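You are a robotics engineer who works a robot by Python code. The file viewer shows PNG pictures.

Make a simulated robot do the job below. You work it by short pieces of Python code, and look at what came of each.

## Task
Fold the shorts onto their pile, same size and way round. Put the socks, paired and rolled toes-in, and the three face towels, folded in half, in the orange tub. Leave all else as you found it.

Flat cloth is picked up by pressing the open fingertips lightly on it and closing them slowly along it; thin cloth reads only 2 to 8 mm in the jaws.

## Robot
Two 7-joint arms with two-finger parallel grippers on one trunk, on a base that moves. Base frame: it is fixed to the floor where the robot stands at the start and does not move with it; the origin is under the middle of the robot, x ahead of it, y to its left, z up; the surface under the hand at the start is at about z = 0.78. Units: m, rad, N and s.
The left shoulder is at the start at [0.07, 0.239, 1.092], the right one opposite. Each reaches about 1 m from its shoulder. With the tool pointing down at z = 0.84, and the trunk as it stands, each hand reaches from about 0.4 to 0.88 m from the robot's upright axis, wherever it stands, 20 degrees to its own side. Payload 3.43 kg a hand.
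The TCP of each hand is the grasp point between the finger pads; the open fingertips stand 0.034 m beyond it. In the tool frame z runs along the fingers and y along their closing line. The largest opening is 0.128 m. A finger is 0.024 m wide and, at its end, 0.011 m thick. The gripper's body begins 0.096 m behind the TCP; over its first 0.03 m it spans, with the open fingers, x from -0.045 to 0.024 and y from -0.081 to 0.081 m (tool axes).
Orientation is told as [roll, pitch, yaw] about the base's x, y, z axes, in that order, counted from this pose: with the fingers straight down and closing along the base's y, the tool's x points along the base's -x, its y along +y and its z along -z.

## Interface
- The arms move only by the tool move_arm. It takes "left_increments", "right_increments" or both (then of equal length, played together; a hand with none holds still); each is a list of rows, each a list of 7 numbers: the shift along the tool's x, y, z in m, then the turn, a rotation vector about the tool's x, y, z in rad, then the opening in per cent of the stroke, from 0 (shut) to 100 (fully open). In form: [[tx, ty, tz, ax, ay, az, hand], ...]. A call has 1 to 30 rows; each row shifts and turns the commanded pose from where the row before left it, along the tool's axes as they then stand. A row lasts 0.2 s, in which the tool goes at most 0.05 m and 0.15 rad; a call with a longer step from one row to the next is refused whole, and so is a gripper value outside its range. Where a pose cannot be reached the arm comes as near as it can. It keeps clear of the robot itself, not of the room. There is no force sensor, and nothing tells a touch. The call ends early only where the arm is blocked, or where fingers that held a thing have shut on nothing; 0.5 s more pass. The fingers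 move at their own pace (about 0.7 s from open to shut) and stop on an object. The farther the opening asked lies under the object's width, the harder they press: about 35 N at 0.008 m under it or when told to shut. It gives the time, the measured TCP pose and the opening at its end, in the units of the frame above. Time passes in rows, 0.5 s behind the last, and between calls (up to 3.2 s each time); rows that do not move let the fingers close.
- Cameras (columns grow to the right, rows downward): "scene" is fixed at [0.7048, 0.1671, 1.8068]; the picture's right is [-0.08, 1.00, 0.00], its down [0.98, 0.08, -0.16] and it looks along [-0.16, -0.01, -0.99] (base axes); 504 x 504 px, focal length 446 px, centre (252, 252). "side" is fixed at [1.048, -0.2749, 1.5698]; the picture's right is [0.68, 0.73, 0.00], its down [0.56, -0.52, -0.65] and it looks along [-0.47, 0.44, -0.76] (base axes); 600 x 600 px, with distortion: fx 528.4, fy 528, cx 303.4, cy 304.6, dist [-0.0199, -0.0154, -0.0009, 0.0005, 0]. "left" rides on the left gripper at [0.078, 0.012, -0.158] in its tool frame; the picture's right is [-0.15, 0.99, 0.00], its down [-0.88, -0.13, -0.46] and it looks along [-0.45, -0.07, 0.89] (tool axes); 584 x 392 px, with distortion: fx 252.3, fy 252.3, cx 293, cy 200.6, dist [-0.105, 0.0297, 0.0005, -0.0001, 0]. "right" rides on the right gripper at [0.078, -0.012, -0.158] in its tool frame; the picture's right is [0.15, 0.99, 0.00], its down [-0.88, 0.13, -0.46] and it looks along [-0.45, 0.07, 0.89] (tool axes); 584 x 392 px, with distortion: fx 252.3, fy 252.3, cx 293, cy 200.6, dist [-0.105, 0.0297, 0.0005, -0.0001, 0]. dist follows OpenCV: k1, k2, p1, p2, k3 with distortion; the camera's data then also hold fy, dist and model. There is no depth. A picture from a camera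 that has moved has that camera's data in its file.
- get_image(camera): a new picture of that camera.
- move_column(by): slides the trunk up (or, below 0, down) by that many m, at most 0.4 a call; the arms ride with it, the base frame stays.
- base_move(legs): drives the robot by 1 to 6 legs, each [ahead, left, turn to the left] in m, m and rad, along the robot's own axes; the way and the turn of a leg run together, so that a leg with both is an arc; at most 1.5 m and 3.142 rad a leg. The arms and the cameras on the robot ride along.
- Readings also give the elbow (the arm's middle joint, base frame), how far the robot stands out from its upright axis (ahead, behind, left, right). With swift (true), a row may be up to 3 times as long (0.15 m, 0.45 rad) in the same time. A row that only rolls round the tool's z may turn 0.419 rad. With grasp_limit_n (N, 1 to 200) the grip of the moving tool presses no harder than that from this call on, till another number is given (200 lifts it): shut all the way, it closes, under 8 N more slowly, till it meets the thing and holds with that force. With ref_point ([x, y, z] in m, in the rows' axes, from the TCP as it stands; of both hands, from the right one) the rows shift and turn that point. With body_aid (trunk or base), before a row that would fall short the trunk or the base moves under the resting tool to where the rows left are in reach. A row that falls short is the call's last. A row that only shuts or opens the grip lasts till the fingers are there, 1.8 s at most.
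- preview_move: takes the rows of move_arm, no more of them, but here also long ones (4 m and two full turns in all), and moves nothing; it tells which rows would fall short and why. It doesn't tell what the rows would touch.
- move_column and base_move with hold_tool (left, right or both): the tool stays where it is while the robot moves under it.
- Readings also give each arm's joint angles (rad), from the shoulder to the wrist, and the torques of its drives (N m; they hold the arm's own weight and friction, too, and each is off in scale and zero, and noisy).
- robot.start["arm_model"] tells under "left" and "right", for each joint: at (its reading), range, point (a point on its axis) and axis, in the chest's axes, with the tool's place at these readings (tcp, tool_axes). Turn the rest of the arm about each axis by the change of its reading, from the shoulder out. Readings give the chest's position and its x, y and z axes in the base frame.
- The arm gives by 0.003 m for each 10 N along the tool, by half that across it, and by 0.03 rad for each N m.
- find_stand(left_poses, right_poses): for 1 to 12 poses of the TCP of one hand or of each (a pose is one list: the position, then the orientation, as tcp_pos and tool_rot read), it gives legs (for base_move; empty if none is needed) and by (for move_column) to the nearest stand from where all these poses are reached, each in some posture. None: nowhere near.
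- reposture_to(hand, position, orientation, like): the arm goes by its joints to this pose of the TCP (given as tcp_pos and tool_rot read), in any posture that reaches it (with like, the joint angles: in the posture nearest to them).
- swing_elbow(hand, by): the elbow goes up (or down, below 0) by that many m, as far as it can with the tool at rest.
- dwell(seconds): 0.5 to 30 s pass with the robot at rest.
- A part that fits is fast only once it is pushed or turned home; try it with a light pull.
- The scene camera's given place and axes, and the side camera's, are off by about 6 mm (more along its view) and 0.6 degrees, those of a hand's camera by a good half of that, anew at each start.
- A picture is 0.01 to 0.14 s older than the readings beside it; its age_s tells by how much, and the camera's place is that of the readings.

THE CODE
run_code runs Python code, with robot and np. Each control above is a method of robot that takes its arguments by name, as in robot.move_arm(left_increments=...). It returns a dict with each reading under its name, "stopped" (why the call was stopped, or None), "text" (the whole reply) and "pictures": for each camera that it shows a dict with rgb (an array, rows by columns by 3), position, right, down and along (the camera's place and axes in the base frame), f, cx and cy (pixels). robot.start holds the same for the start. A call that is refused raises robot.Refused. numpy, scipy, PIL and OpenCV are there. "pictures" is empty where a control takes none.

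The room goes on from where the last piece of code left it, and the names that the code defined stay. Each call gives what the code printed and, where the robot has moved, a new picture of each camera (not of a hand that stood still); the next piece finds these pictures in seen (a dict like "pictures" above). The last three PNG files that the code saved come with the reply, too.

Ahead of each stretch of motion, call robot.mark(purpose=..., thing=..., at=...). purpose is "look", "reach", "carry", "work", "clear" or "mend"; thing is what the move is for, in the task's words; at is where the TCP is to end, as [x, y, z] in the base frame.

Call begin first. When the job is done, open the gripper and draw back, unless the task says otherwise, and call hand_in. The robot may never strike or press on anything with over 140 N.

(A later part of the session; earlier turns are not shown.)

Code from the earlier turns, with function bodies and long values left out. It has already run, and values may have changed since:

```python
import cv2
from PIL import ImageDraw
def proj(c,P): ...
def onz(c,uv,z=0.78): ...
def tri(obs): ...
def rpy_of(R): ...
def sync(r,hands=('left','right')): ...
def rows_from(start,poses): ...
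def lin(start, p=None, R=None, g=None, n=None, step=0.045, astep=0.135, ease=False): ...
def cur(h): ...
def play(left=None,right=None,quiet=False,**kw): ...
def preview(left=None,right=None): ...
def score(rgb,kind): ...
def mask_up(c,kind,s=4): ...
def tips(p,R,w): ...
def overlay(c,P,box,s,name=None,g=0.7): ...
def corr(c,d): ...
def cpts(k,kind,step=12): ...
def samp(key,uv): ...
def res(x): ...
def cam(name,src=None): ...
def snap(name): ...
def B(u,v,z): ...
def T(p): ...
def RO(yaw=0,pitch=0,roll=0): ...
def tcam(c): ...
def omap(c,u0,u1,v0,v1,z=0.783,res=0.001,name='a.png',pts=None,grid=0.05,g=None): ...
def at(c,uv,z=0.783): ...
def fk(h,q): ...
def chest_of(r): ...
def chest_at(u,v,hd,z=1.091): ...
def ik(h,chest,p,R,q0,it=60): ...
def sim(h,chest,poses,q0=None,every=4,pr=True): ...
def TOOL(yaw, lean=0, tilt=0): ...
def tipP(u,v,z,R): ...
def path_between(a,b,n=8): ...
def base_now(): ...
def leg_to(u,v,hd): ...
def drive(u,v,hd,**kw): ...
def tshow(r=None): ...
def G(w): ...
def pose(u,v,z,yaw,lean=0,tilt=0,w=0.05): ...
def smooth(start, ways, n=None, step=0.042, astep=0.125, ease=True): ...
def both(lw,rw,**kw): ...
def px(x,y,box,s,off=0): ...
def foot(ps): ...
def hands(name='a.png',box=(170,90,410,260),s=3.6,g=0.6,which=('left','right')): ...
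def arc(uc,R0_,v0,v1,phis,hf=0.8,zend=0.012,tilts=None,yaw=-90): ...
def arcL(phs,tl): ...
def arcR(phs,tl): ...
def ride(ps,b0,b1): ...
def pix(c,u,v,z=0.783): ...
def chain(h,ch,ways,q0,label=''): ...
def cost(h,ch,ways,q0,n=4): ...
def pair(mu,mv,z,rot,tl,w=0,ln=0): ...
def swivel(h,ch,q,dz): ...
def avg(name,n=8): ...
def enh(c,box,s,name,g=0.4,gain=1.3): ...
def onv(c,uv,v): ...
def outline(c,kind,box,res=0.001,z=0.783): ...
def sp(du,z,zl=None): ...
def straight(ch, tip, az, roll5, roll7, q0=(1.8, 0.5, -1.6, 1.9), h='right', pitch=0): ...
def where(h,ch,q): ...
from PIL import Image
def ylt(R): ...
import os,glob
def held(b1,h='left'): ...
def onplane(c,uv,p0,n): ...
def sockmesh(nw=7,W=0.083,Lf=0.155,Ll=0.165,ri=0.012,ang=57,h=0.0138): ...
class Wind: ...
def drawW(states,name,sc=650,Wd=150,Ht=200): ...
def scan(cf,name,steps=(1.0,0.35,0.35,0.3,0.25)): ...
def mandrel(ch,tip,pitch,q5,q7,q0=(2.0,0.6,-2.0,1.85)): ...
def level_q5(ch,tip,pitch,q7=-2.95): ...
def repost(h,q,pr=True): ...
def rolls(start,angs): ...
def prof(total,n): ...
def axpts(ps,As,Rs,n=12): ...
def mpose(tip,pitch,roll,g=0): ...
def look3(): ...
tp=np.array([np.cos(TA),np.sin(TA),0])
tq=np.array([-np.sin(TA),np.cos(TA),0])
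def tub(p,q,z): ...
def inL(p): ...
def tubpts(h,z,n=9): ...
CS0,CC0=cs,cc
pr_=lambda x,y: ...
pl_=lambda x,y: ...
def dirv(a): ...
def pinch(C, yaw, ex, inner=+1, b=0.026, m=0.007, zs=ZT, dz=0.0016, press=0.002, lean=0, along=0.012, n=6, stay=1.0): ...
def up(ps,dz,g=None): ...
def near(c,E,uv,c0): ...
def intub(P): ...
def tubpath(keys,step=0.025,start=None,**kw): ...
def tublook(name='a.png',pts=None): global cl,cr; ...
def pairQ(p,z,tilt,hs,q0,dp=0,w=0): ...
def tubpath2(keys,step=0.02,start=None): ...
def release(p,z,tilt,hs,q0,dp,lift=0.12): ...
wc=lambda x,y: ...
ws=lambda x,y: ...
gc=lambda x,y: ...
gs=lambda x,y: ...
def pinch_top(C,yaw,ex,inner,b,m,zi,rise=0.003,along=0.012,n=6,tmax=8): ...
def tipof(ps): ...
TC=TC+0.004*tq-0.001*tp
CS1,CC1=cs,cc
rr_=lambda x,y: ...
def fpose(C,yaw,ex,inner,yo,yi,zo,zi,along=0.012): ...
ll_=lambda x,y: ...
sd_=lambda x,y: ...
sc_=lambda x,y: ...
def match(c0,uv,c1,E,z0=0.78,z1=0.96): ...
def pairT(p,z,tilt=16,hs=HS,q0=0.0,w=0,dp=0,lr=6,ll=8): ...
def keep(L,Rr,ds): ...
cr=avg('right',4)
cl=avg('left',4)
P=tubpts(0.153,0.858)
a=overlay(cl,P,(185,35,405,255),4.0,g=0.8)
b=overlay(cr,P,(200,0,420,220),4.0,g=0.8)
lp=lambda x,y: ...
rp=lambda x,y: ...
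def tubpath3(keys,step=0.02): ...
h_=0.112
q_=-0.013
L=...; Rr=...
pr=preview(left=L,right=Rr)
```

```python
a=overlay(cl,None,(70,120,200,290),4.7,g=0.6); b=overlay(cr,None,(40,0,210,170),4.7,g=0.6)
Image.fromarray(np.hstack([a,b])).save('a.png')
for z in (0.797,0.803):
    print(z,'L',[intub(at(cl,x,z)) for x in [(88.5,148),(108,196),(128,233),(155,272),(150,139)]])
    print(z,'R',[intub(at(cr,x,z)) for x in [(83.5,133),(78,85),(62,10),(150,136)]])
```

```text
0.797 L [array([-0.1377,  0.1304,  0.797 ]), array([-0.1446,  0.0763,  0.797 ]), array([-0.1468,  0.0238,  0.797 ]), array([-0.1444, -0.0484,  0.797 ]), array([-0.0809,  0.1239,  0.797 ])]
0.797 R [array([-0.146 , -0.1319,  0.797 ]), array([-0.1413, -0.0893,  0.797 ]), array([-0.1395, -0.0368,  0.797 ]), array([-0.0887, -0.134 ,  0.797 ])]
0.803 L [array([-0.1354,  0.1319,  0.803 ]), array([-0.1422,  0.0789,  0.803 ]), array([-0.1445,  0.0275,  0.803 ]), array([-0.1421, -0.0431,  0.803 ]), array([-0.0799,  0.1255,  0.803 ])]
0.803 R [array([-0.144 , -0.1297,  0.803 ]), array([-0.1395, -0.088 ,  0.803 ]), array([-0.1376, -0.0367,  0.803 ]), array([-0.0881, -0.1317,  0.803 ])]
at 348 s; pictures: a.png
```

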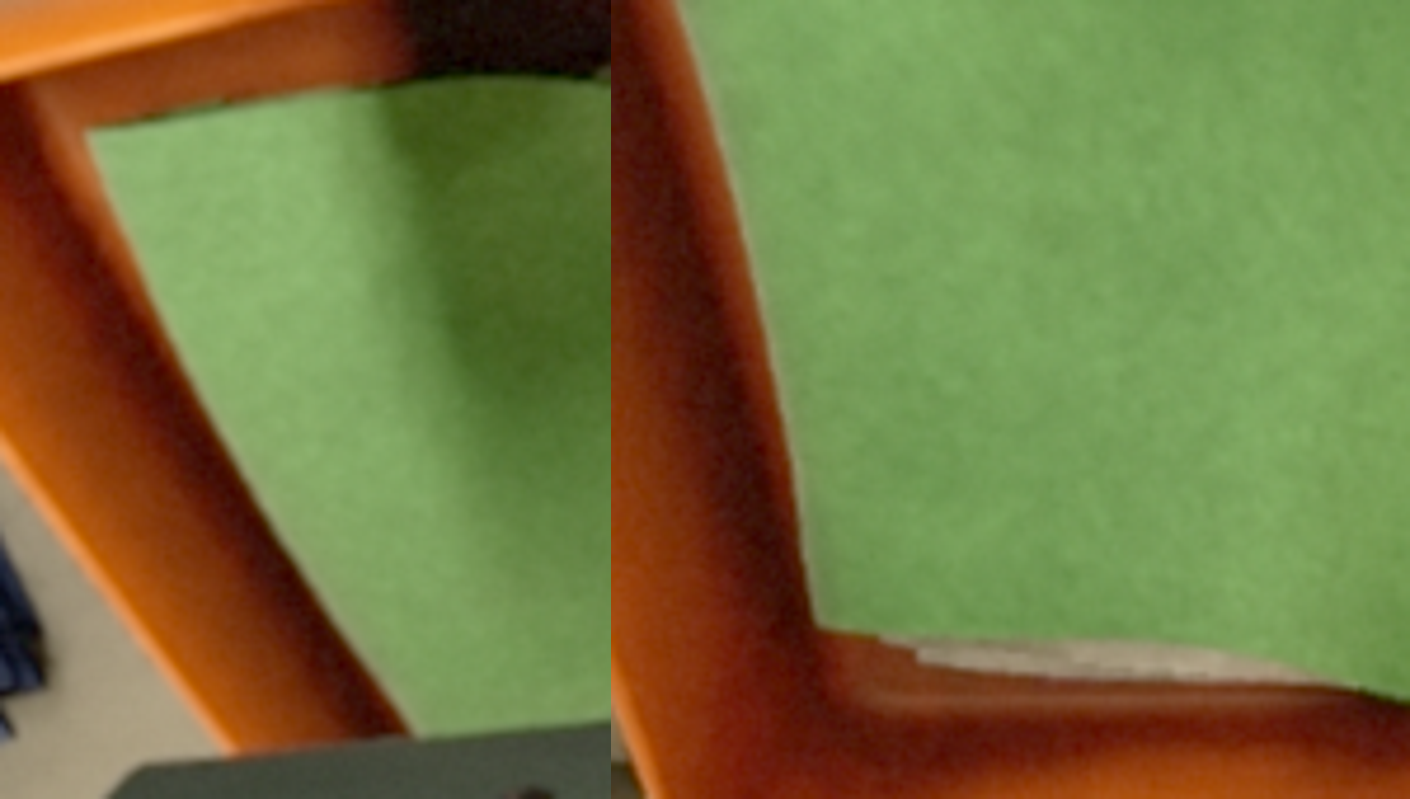

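```python
import inspect
for h in ('left','right'):
    try:
        print(h, intub(tipof(h)) )
    except Exception as e: print(e)
```

```text
string indices must be integers, not 'tuple'
string indices must be integers, not 'tuple'
at 348 s; pictures: none, as the robot has not moved
```

```python
print(cur('left'),cur('right'))
tublook()
```

```text
(array([ 1.00037112, -0.42009029,  0.94071746]), array([[-0.30765295,  0.86510567,  0.39615885],
       [ 0.94126538,  0.33760946, -0.00627221],
       [-0.1391731 ,  0.37096095, -0.91816057]]), 0.0) (array([ 1.07030195, -0.63404392,  0.93185156]), array([[-0.30897451,  0.86913767,  0.38617932],
       [ 0.94530871,  0.32527356,  0.02426021],
       [-0.10452846,  0.37255446, -0.92210464]]), 0.0)
at 348 s; pictures: a.png
```

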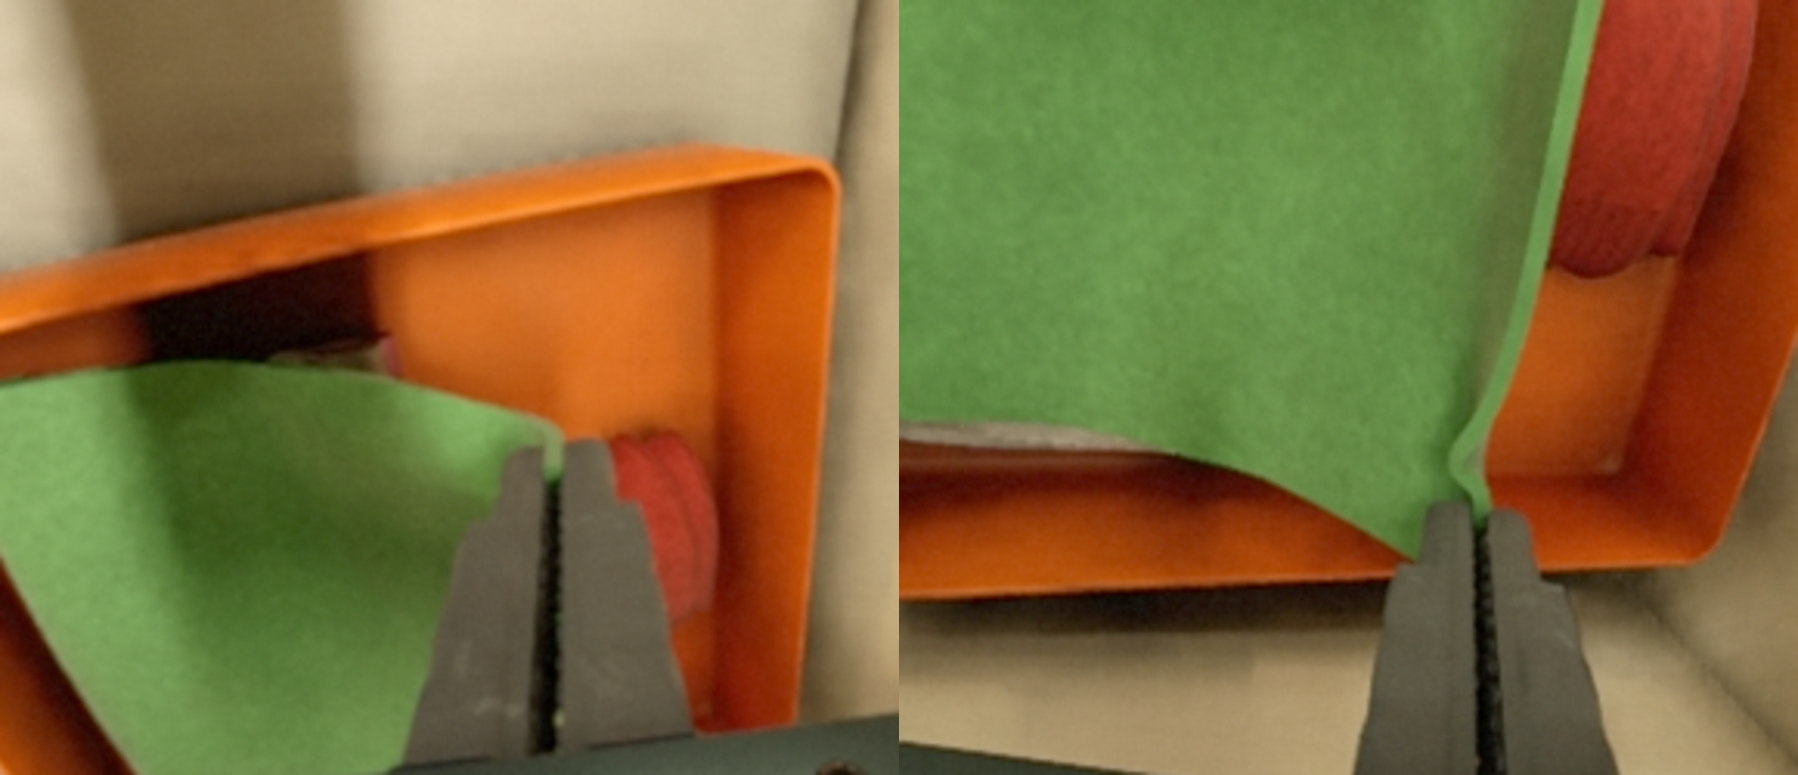

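```python
keys=[(0.003,0.897,20,0.112,-0.012,0,0.0045),(-0.04,0.892,16,0.1115,-0.010,0,0.004),(-0.078,0.870,12,0.111,-0.008,0,0.003),(-0.103,0.843,9,0.111,-0.006,0,0.001),(-0.114,0.822,7,0.111,-0.005,0,0)]
L,Rr=tubpath3(keys,step=0.018)
pr=preview(L,Rr); print(len(L),pr['text'][:300])
if 'every row' in pr['text']:
    robot.mark(purpose='work',thing='green face towel',at=list(map(float,Rr[-1][0])))
    r=play(L,Rr)
    tublook()
```

```text
every row is in reach
11 every row is in reach
t 351.8 stopped None base [  0.26   -0.176 -30.164] chest z 1.0913
  left tip [ 0.7686 -0.6252  0.8228] ylt [-83.5   8.1   6.9] w 0.003 err mm [-0.  -0.6  0.8] q [ 1.77 -0.05 -1.89  1.29  1.69 -1.23  0.4 ] elb [ 0.77 -0.26  1.17] tq [25.95, 1.97, 8.98, -3.18]
  right tip [ 0.7929 -0.8454  0.8217] ylt [-83.4   5.6   7. ] w 0.0027 err mm [-1.  -0.6 -0.3] q [ 1.56  0.58 -1.54  1.1  -1.68  1.45 -1.69] elb [ 0.42 -0.78  1.09] tq [28.49, 0.36, 6.35, 0.93]
at 352 s; pictures: scene, right, left, side, a.png
```

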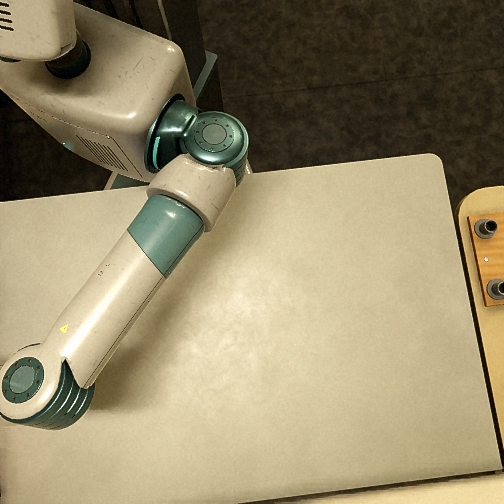

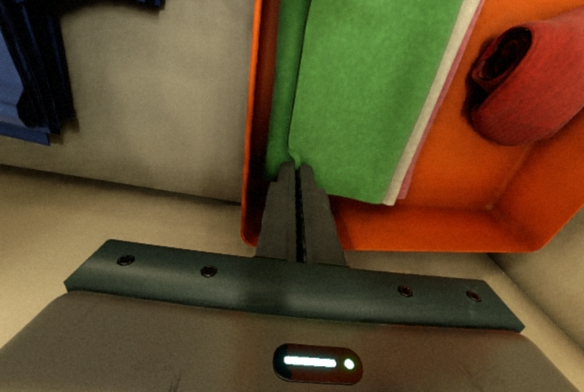

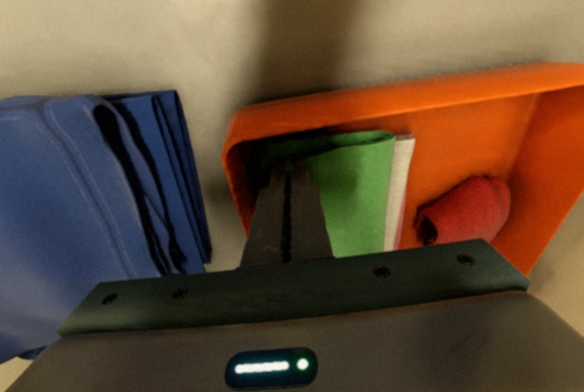

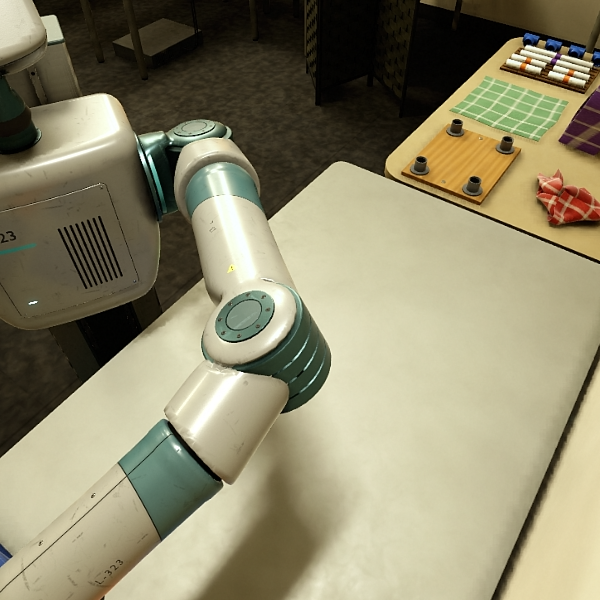

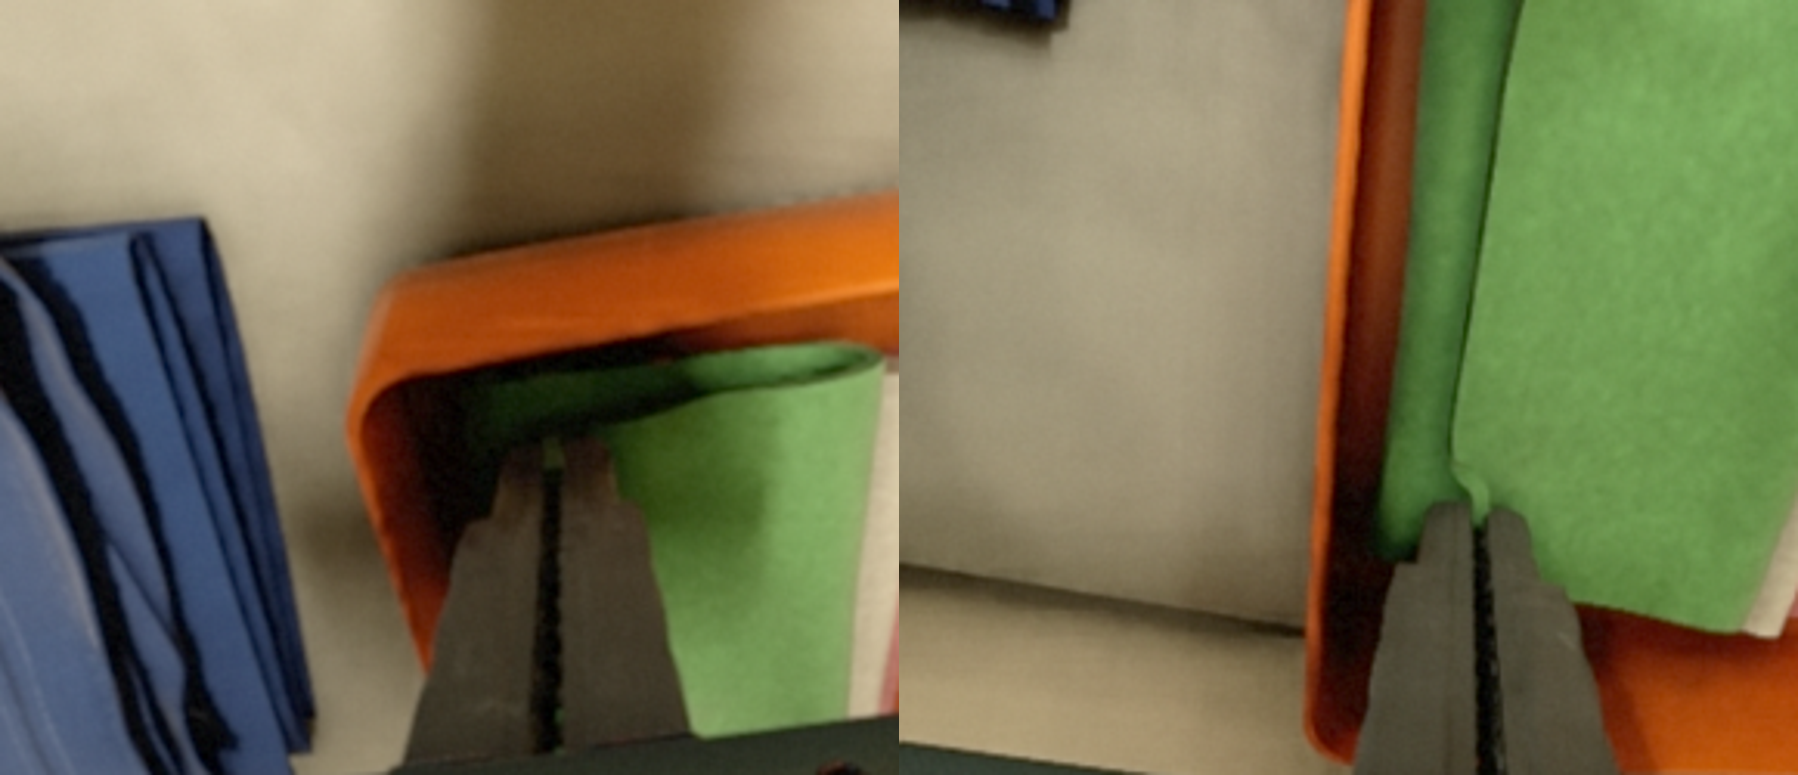

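```python
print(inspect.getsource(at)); 
def R2(x,y): return ((x-899)/3.1+110-0.5,y/3.1-0.5)
def L2(x,y): return (x/3.1+110-0.5,y/3.1+20-0.5)
import traceback
try:
    for nm,c,pt,z in [('R crease corner',cr,R2(1740,630),0.803),('R crease mid',cr,(463,5),0.803),('R lower edge',cr,R2(1380,545),0.80),('R lower edge mid',cr,R2(1422,10),0.80),('R top edge mid',cr,R2(1520,10),0.815),('R top edge mid',cr,R2(1520,10),0.83),('R top edge',cr,R2(1455,440),0.835),('L crease corner',cl,L2(880,360),0.805),('L crease mid',cl,L2(848,700),0.805),('L lower corner',cl,L2(465,385),0.80)]:
        P=at(c,*pt,z); print(nm,intub(P))
except Exception: traceback.print_exc()
a=overlay(cl,None,(200,90,420,290),4.5,g=0.45); b=overlay(cr,None,(230,0,490,225),4,g=0.5)
Image.fromarray(np.hstack([a,b])).save('a.png')
```

```text
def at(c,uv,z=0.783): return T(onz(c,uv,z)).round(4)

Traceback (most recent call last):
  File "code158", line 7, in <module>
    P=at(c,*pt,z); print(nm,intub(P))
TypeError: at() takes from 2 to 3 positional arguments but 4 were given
at 352 s; pictures: none, as the robot has not moved
```

```python
for nm,c,pt,z in [('R crease corner',cr,R2(1740,630),0.803),('R crease mid',cr,(463,5),0.803),('R lower edge',cr,R2(1380,545),0.80),('R lower edge mid',cr,R2(1422,10),0.80),('R top edge mid',cr,R2(1520,10),0.815),('R top edge mid',cr,R2(1520,10),0.83),('R top edge',cr,R2(1455,440),0.835),('L crease corner',cl,L2(880,360),0.805),('L crease mid',cl,L2(848,700),0.805),('L lower corner',cl,L2(465,385),0.80)]:
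    P=at(c,pt,z); print(nm,intub(P))
a=overlay(cl,None,(200,90,420,290),4.5,g=0.45); b=overlay(cr,None,(230,0,490,225),4,g=0.5)
Image.fromarray(np.hstack([a,b])).save('a.png')
```

```text
R crease corner [-0.0165 -0.1466  0.803 ]
R crease mid [-0.0125  0.0254  0.803 ]
R lower edge [-0.1372 -0.1286  0.8   ]
R lower edge mid [-0.1421  0.0014  0.8   ]
R top edge mid [-0.1234  0.0031  0.815 ]
R top edge mid [-0.1257  0.0011  0.83  ]
R top edge [-0.1257 -0.0817  0.835 ]
L crease corner [-0.0176  0.1167  0.805 ]
L crease mid [-0.0171 -0.0203  0.805 ]
L lower corner [-0.1341  0.129   0.8   ]
at 352 s; pictures: none, as the robot has not moved
```

```python
L,Rr=release(-0.118,0.809,5.5,0.111,-0.004,0)
pr=preview(L,Rr); print(len(L),pr['text'][:300])
if 'every row' in pr['text']:
    robot.mark(purpose='clear',thing='green face towel',at=list(map(float,Rr[-1][0])))
    r=play(L,Rr)
    tublook()
```

```text
every row is in reach
14 every row is in reach
t 355.3 stopped None base [  0.26   -0.176 -30.164] chest z 1.0921
  left tip [ 0.7915 -0.6014  0.9289] ylt [-83.4   8.2  10.6] w 0.051 err mm [-0.8 -0.6 -0.1] q [ 1.93  0.01 -1.84  1.33  1.75 -1.34  0.37] elb [ 0.77 -0.23  1.23] tq [26.03, 4.05, 8.7, -3.56]
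  right tip [ 0.8163 -0.8222  0.9285] ylt [-83.6   5.7  10.4] w 0.0485 err mm [-0.9 -1.1 -0.4] q [ 1.69  0.54 -1.49  1.09 -1.63  1.55 -1.67] elb [ 0.43 -0.77  1.14] tq [28.07, -0.6, 6.3, 0.71]
at 355 s; pictures: scene, right, left, side, a.png
```

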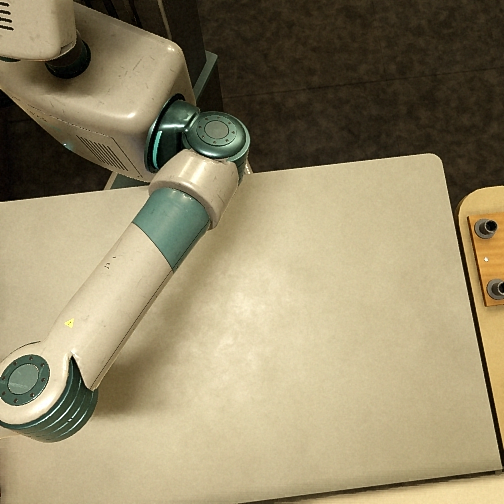

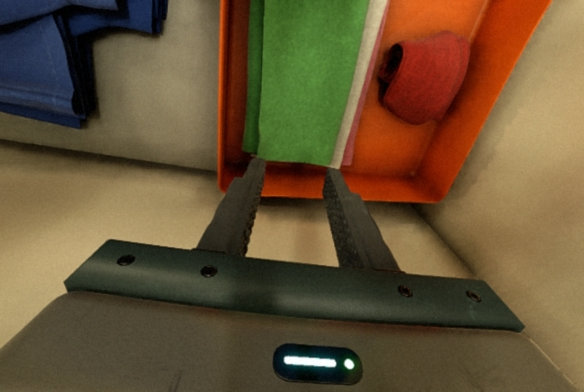

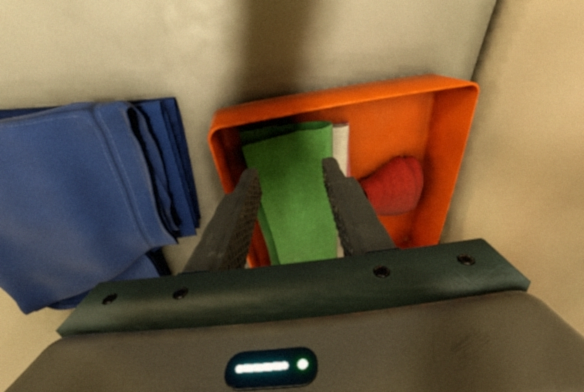

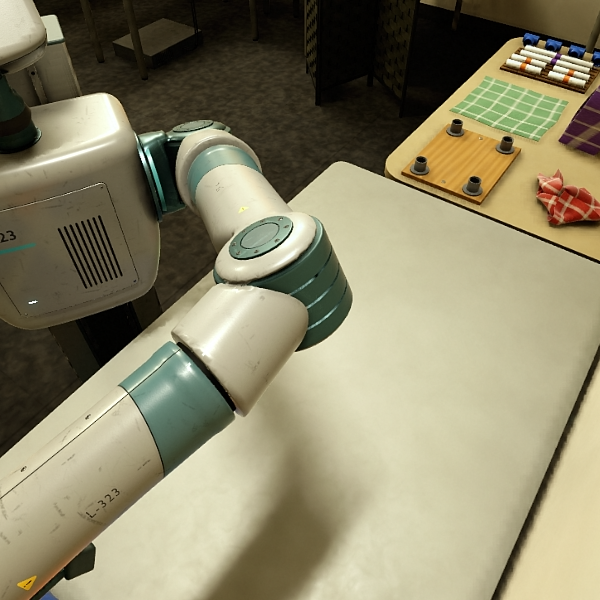

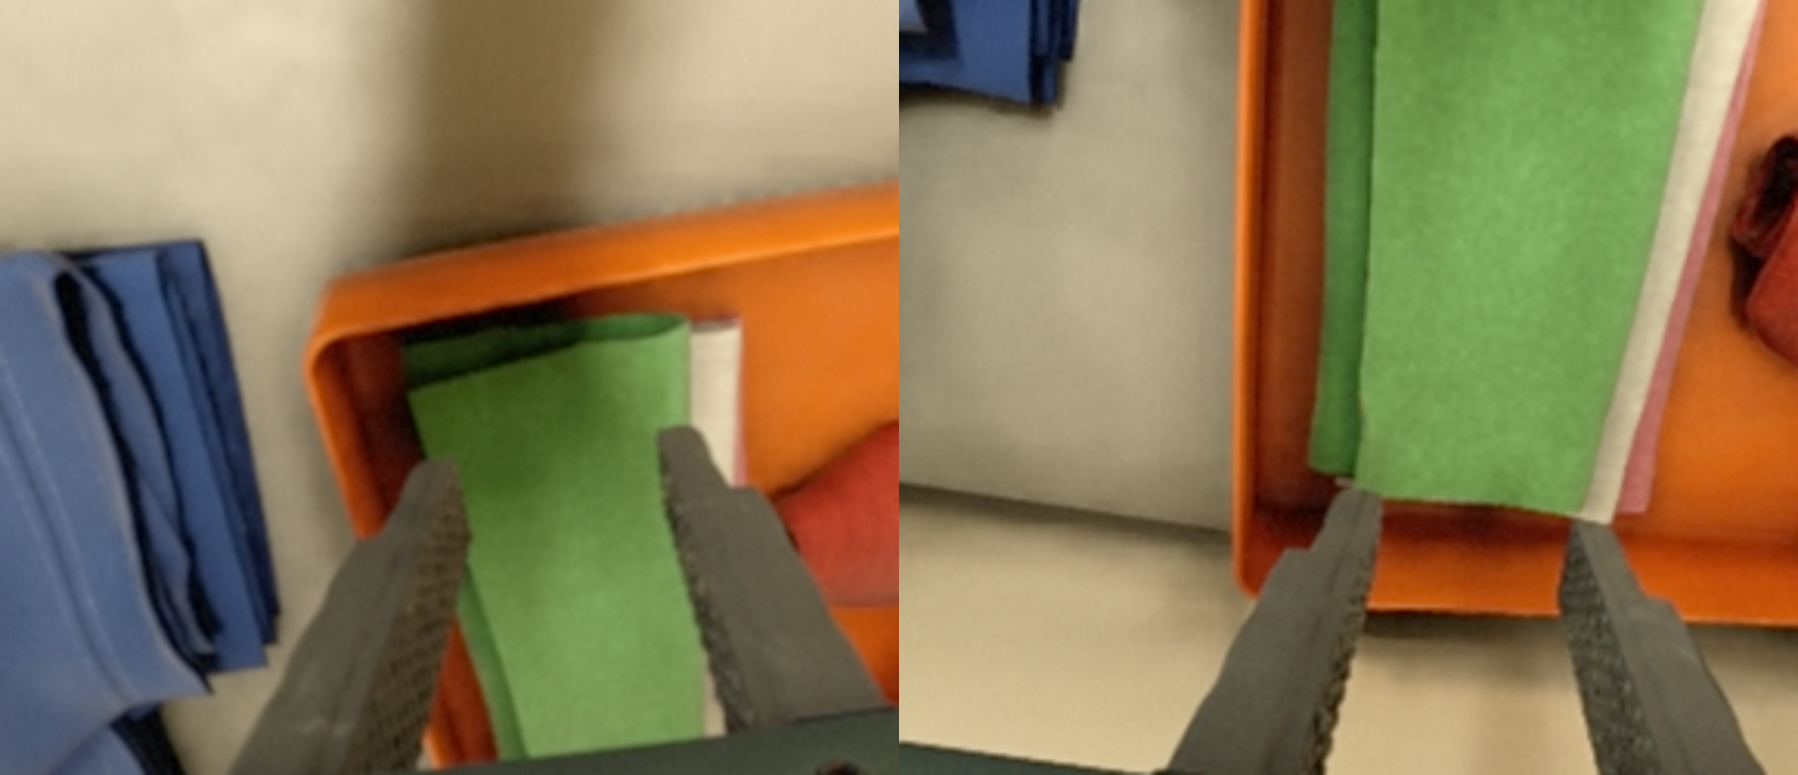

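```python
for nm,c,pt,z in [('R crease corner',cr,R2(1580,512),0.804),('R crease mid',cr,R2(1700,10),0.804),('R lower corner',cr,R2(1311,468),0.80),('R lower edge mid',cr,R2(1333,10),0.80),('R top edge mid',cr,R2(1377,10),0.805),('R top corner',cr,R2(1356,488),0.805),('L crease corner',cl,L2(688,322),0.805),('L crease mid',cl,L2(702,740),0.805),('L lower corner',cl,L2(403,345),0.80),('L top corner',cl,L2(410,392),0.805),('L top edge',cl,L2(527,750),0.805),('L low edge',cl,L2(497,750),0.80)]:
    P=at(c,pt,z); print(nm,intub(P))
cr=avg('right',6); cl=avg('left',6)
a=overlay(cl,None,(200,90,420,290),4.5,g=0.55); b=overlay(cr,None,(220,0,480,225),4,g=0.6)
Image.fromarray(np.hstack([a,b])).save('a.png')
```

```text
R crease corner [-0.0091 -0.1393  0.804 ]
R crease mid [-0.0116  0.0508  0.804 ]
R lower corner [-0.1284 -0.1305  0.8   ]
R lower edge mid [-0.1322  0.0285  0.8   ]
R top edge mid [-0.1186  0.0303  0.805 ]
R top corner [-0.1096 -0.1358  0.805 ]
L crease corner [-0.0108  0.1191  0.805 ]
L crease mid [-0.0118 -0.1346  0.805 ]
L lower corner [-0.126   0.1305  0.8   ]
L top corner [-0.1275  0.1128  0.805 ]
L top edge [-0.1144 -0.1058  0.805 ]
L low edge [-0.1309 -0.1055  0.8   ]
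at 355 s; pictures: none, as the robot has not moved
```

View a.png

```text
The path a.png is not an absolute path, it should start with `/`. Maybe you meant /a.png?
```

```python
import os; print(os.getcwd())
a=overlay(cl,None,(225,105,365,275),5.5,g=0.55); b=overlay(cr,None,(230,0,400,187),5,g=0.6)
Image.fromarray(np.hstack([np.array(a)[:930],np.array(b)[:930]])).save('b.png')
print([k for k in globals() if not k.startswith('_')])
```

```text
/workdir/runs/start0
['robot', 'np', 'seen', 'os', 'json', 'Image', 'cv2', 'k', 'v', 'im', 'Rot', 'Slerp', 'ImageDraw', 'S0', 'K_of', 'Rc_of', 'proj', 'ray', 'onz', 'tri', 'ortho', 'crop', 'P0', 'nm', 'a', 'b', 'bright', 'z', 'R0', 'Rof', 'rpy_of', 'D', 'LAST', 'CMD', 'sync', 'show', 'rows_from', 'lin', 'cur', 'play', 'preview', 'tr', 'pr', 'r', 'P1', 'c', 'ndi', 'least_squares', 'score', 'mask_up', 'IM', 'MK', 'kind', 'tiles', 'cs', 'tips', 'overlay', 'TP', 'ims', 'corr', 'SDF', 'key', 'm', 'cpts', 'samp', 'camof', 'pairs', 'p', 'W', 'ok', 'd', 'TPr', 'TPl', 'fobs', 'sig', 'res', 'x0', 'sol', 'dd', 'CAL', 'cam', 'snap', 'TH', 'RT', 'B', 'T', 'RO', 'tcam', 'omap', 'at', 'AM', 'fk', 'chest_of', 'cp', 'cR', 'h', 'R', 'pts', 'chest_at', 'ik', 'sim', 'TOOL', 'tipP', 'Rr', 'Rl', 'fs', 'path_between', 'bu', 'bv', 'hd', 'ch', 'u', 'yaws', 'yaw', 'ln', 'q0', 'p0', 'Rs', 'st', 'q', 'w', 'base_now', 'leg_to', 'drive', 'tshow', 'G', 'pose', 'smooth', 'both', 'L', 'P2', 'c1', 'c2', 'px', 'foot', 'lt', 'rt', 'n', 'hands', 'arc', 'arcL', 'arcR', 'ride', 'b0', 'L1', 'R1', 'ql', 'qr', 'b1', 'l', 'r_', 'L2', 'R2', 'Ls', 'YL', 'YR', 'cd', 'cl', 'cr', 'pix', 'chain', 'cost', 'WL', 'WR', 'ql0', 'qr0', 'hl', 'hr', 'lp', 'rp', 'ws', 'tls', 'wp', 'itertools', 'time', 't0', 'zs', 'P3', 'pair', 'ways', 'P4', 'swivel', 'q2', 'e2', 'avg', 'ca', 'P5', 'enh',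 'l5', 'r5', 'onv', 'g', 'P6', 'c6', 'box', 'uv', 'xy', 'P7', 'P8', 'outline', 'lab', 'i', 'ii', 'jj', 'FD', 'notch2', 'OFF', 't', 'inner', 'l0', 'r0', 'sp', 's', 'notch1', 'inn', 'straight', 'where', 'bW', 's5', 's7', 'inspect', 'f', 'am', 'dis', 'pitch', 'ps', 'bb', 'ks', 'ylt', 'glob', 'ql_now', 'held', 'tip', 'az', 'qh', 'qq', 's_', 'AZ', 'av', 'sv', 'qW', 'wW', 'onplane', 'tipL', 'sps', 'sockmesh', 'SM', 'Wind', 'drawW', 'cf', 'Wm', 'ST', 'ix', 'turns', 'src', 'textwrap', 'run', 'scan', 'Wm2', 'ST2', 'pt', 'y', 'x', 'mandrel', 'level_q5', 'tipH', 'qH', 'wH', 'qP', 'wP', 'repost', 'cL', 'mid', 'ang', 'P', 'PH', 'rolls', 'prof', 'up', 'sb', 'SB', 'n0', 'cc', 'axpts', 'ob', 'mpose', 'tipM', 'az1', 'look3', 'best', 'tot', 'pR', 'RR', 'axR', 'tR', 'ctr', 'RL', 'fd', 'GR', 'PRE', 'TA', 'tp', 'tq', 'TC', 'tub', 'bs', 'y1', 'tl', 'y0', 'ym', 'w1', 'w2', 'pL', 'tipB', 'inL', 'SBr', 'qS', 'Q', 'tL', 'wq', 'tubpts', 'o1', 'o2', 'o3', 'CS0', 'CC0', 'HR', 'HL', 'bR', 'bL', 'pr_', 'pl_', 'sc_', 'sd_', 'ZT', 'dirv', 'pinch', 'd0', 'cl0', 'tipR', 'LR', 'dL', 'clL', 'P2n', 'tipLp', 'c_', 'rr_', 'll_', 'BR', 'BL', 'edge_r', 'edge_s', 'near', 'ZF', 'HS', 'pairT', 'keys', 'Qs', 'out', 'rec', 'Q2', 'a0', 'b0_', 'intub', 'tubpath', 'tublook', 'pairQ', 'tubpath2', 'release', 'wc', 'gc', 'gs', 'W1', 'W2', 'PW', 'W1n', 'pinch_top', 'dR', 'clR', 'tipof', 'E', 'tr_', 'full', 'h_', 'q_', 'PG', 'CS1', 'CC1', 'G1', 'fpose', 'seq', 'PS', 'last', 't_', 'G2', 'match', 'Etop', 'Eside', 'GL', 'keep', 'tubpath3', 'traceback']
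at 355 s; pictures: b.png
```

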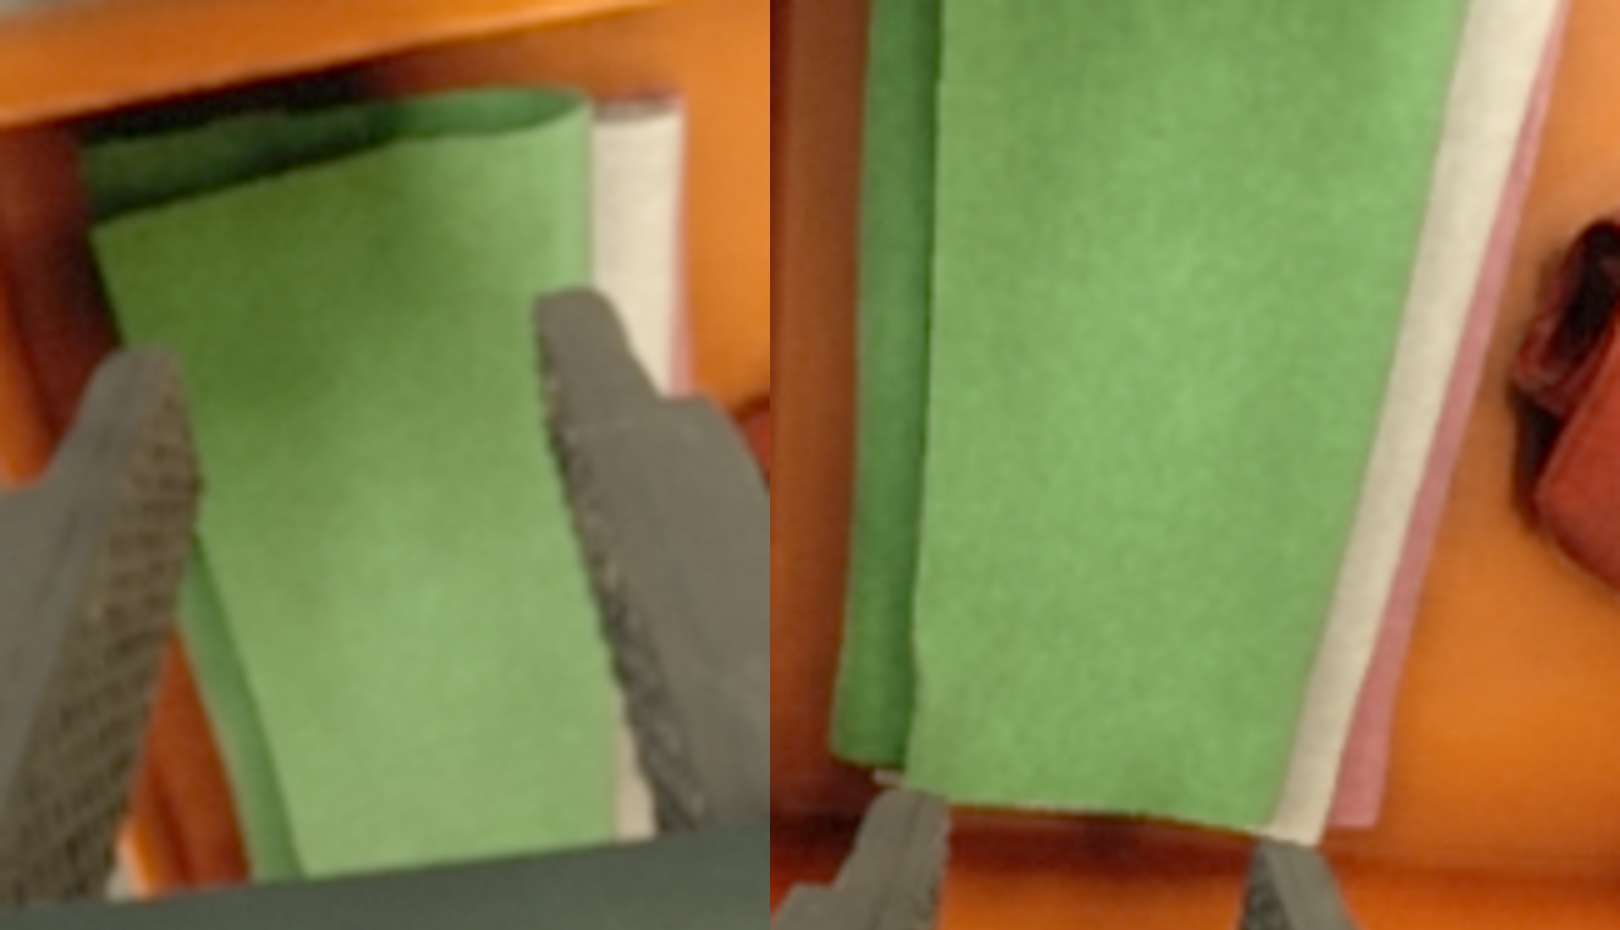

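```python
for k in ('wc','gc','gs','PW','PG','G1','G2','GL','Etop','Eside'):
    v=globals()[k]; print(k, np.round(v,3) if isinstance(v,(np.ndarray,list,tuple)) and np.size(v)<40 else type(v))
import glob; print(sorted(glob.glob('*'))[-30:])
for nm in ('left','right'):
    c={'left':cl,'right':cr}[nm]; print(nm,intub(T(np.array(c['position']))))
```

```text
wc <class 'function'>
gc <class 'function'>
gs <class 'function'>
PW [ 0.17 -0.12 28.  ]
PG [ 0.02 -0.02 12.  ]
G1 [0.516 0.033 0.794]
G2 [0.601 0.141 0.807]
Traceback (most recent call last):
  File "code163", line 2, in <module>
    v=globals()[k]; print(k, np.round(v,3) if isinstance(v,(np.ndarray,list,tuple)) and np.size(v)<40 else type(v))
                                                                                        ~~~~~~~^^^
ValueError: setting an array element with a sequence. The requested array has an inhomogeneous shape after 1 dimensions. The detected shape was (3,) + inhomogeneous part.
at 355 s; pictures: none, as the robot has not moved
```

```python
for k in ('Etop','Eside','E'):
    v=globals()[k]
    try: print(k, np.round(np.array(v,float),3).tolist())
    except Exception as e: print(k,type(v))
import glob; print(sorted(glob.glob('*'))[-40:])
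for nm in ('left','right'):
    c={'left':cl,'right':cr}[nm]; print(nm,intub(T(np.array(c['position']))))
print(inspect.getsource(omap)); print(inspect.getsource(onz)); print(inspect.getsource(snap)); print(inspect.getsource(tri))
print(type(CS0),type(CC0),type(CS1),type(CC1))
```

```text
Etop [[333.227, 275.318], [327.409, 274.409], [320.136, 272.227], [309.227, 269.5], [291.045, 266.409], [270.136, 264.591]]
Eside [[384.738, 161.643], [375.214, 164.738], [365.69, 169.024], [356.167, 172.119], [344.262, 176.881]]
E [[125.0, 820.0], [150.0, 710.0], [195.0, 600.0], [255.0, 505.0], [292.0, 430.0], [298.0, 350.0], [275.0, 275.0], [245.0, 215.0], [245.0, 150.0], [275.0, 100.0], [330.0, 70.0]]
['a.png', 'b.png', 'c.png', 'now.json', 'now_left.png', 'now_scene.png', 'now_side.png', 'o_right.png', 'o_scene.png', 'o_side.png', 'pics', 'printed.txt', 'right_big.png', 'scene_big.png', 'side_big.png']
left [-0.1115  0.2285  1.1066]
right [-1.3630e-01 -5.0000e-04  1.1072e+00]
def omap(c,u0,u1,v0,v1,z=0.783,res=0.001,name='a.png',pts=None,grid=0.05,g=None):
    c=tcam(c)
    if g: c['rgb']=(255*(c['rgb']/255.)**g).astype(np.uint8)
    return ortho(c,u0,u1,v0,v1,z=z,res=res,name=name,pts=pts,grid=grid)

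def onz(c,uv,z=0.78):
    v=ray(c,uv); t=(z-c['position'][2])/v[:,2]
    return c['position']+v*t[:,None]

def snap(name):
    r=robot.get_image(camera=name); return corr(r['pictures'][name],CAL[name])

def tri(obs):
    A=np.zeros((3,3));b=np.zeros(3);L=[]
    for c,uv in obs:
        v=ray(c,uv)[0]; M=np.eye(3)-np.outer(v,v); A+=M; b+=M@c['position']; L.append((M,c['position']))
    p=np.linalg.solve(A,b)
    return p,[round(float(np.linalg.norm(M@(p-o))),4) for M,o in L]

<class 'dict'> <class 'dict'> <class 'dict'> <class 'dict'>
at 355 s; pictures: none, as the robot has not moved
```

```python
omap(CC0,0.35,1.0,-0.35,0.45,z=0.787,res=0.0008,name='a.png')
omap(CC1,0.35,1.0,-0.35,0.45,z=0.787,res=0.0008,name='b.png')
```

```text
Traceback (most recent call last):
  File "code165", line 1, in <module>
    omap(CC0,0.35,1.0,-0.35,0.45,z=0.787,res=0.0008,name='a.png')
    ~~~~^^^^^^^^^^^^^^^^^^^^^^^^^^^^^^^^^^^^^^^^^^^^^^^^^^^^^^^^^
  File "code9", line 13, in omap
    return ortho(c,u0,u1,v0,v1,z=z,res=res,name=name,pts=pts,grid=grid)
  File "code2", line 51, in ortho
    im=Image.fromarray(img); d=ImageDraw.Draw(im,'RGBA')
TypeError: Cannot handle this data type: (1, 1, 3), <f8
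at 355 s; pictures: none, as the robot has not moved
```

```python
omap(CC0,0.35,1.0,-0.35,0.45,z=0.787,res=0.0008,name='a.png',g=1.0)
omap(CC1,0.35,1.0,-0.35,0.45,z=0.787,res=0.0008,name='b.png',g=1.0)
```

```text
at 355 s; pictures: a.png, b.png
```

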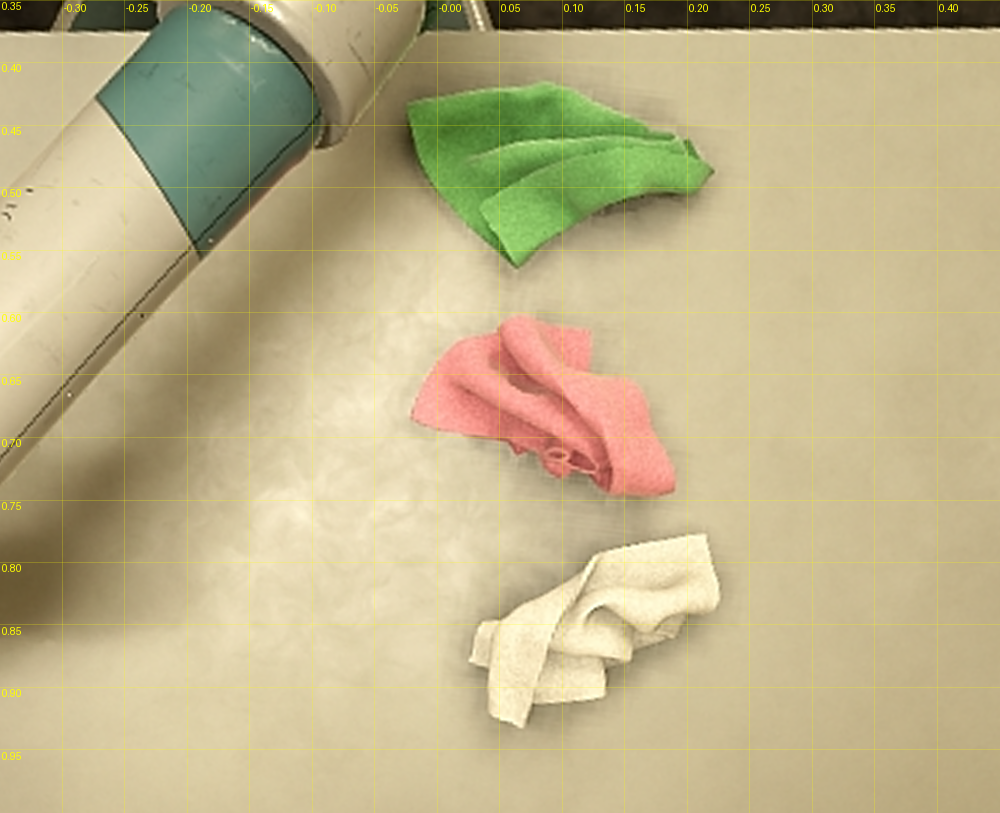

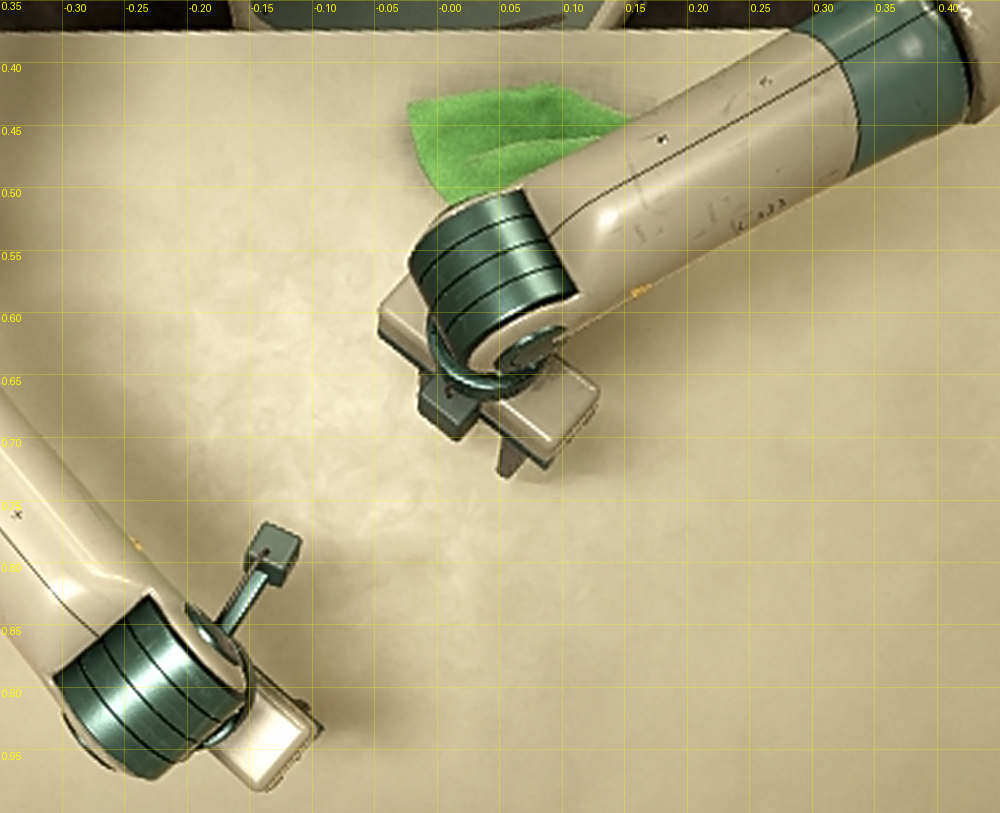

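```python
def tubmap(c,z,p0=-0.19,p1=0.19,q0=-0.19,q1=0.19,res=0.00045,g=0.6,grid=0.025):
    ps=np.arange(p0,p1,res); qs=np.arange(q1,q0,-res)
    PP,QQ=np.meshgrid(ps,qs)
    Pt=TC[None]+PP.reshape(-1,1)*tp+QQ.reshape(-1,1)*tq+np.array([0,0,z])
    o=np.array(B(0,0,0)); M=np.array([np.array(B(1,0,0))-o,np.array(B(0,1,0))-o,np.array(B(0,0,1))-o])
    uv=proj(c,Pt@M+o).astype(np.float32)
    a=(255*(c['rgb']/255.)**g).astype(np.uint8)
    im=cv2.remap(a,uv[:,0].reshape(PP.shape),uv[:,1].reshape(PP.shape),cv2.INTER_CUBIC)
    im=Image.fromarray(im); d=ImageDraw.Draw(im,'RGBA')
    for x in np.arange(-0.175,0.19,grid):
        X=(x-p0)/res; d.line([X,0,X,im.height],fill=(255,255,0,60)); d.text((X+2,2),'%.3f'%x,fill=(255,255,0))
        Y=(q1-x)/res; d.line([0,Y,im.width,Y],fill=(255,255,0,60)); d.text((2,Y+2),'%.3f'%x,fill=(255,255,0))
    return np.array(im)
Image.fromarray(np.hstack([tubmap(cl,0.805),tubmap(cr,0.805)])).save('a.png')
Image.fromarray(np.hstack([tubmap(cl,0.858),tubmap(cr,0.858)])).save('b.png')
```

```text
at 355 s; pictures: a.png, b.png
```

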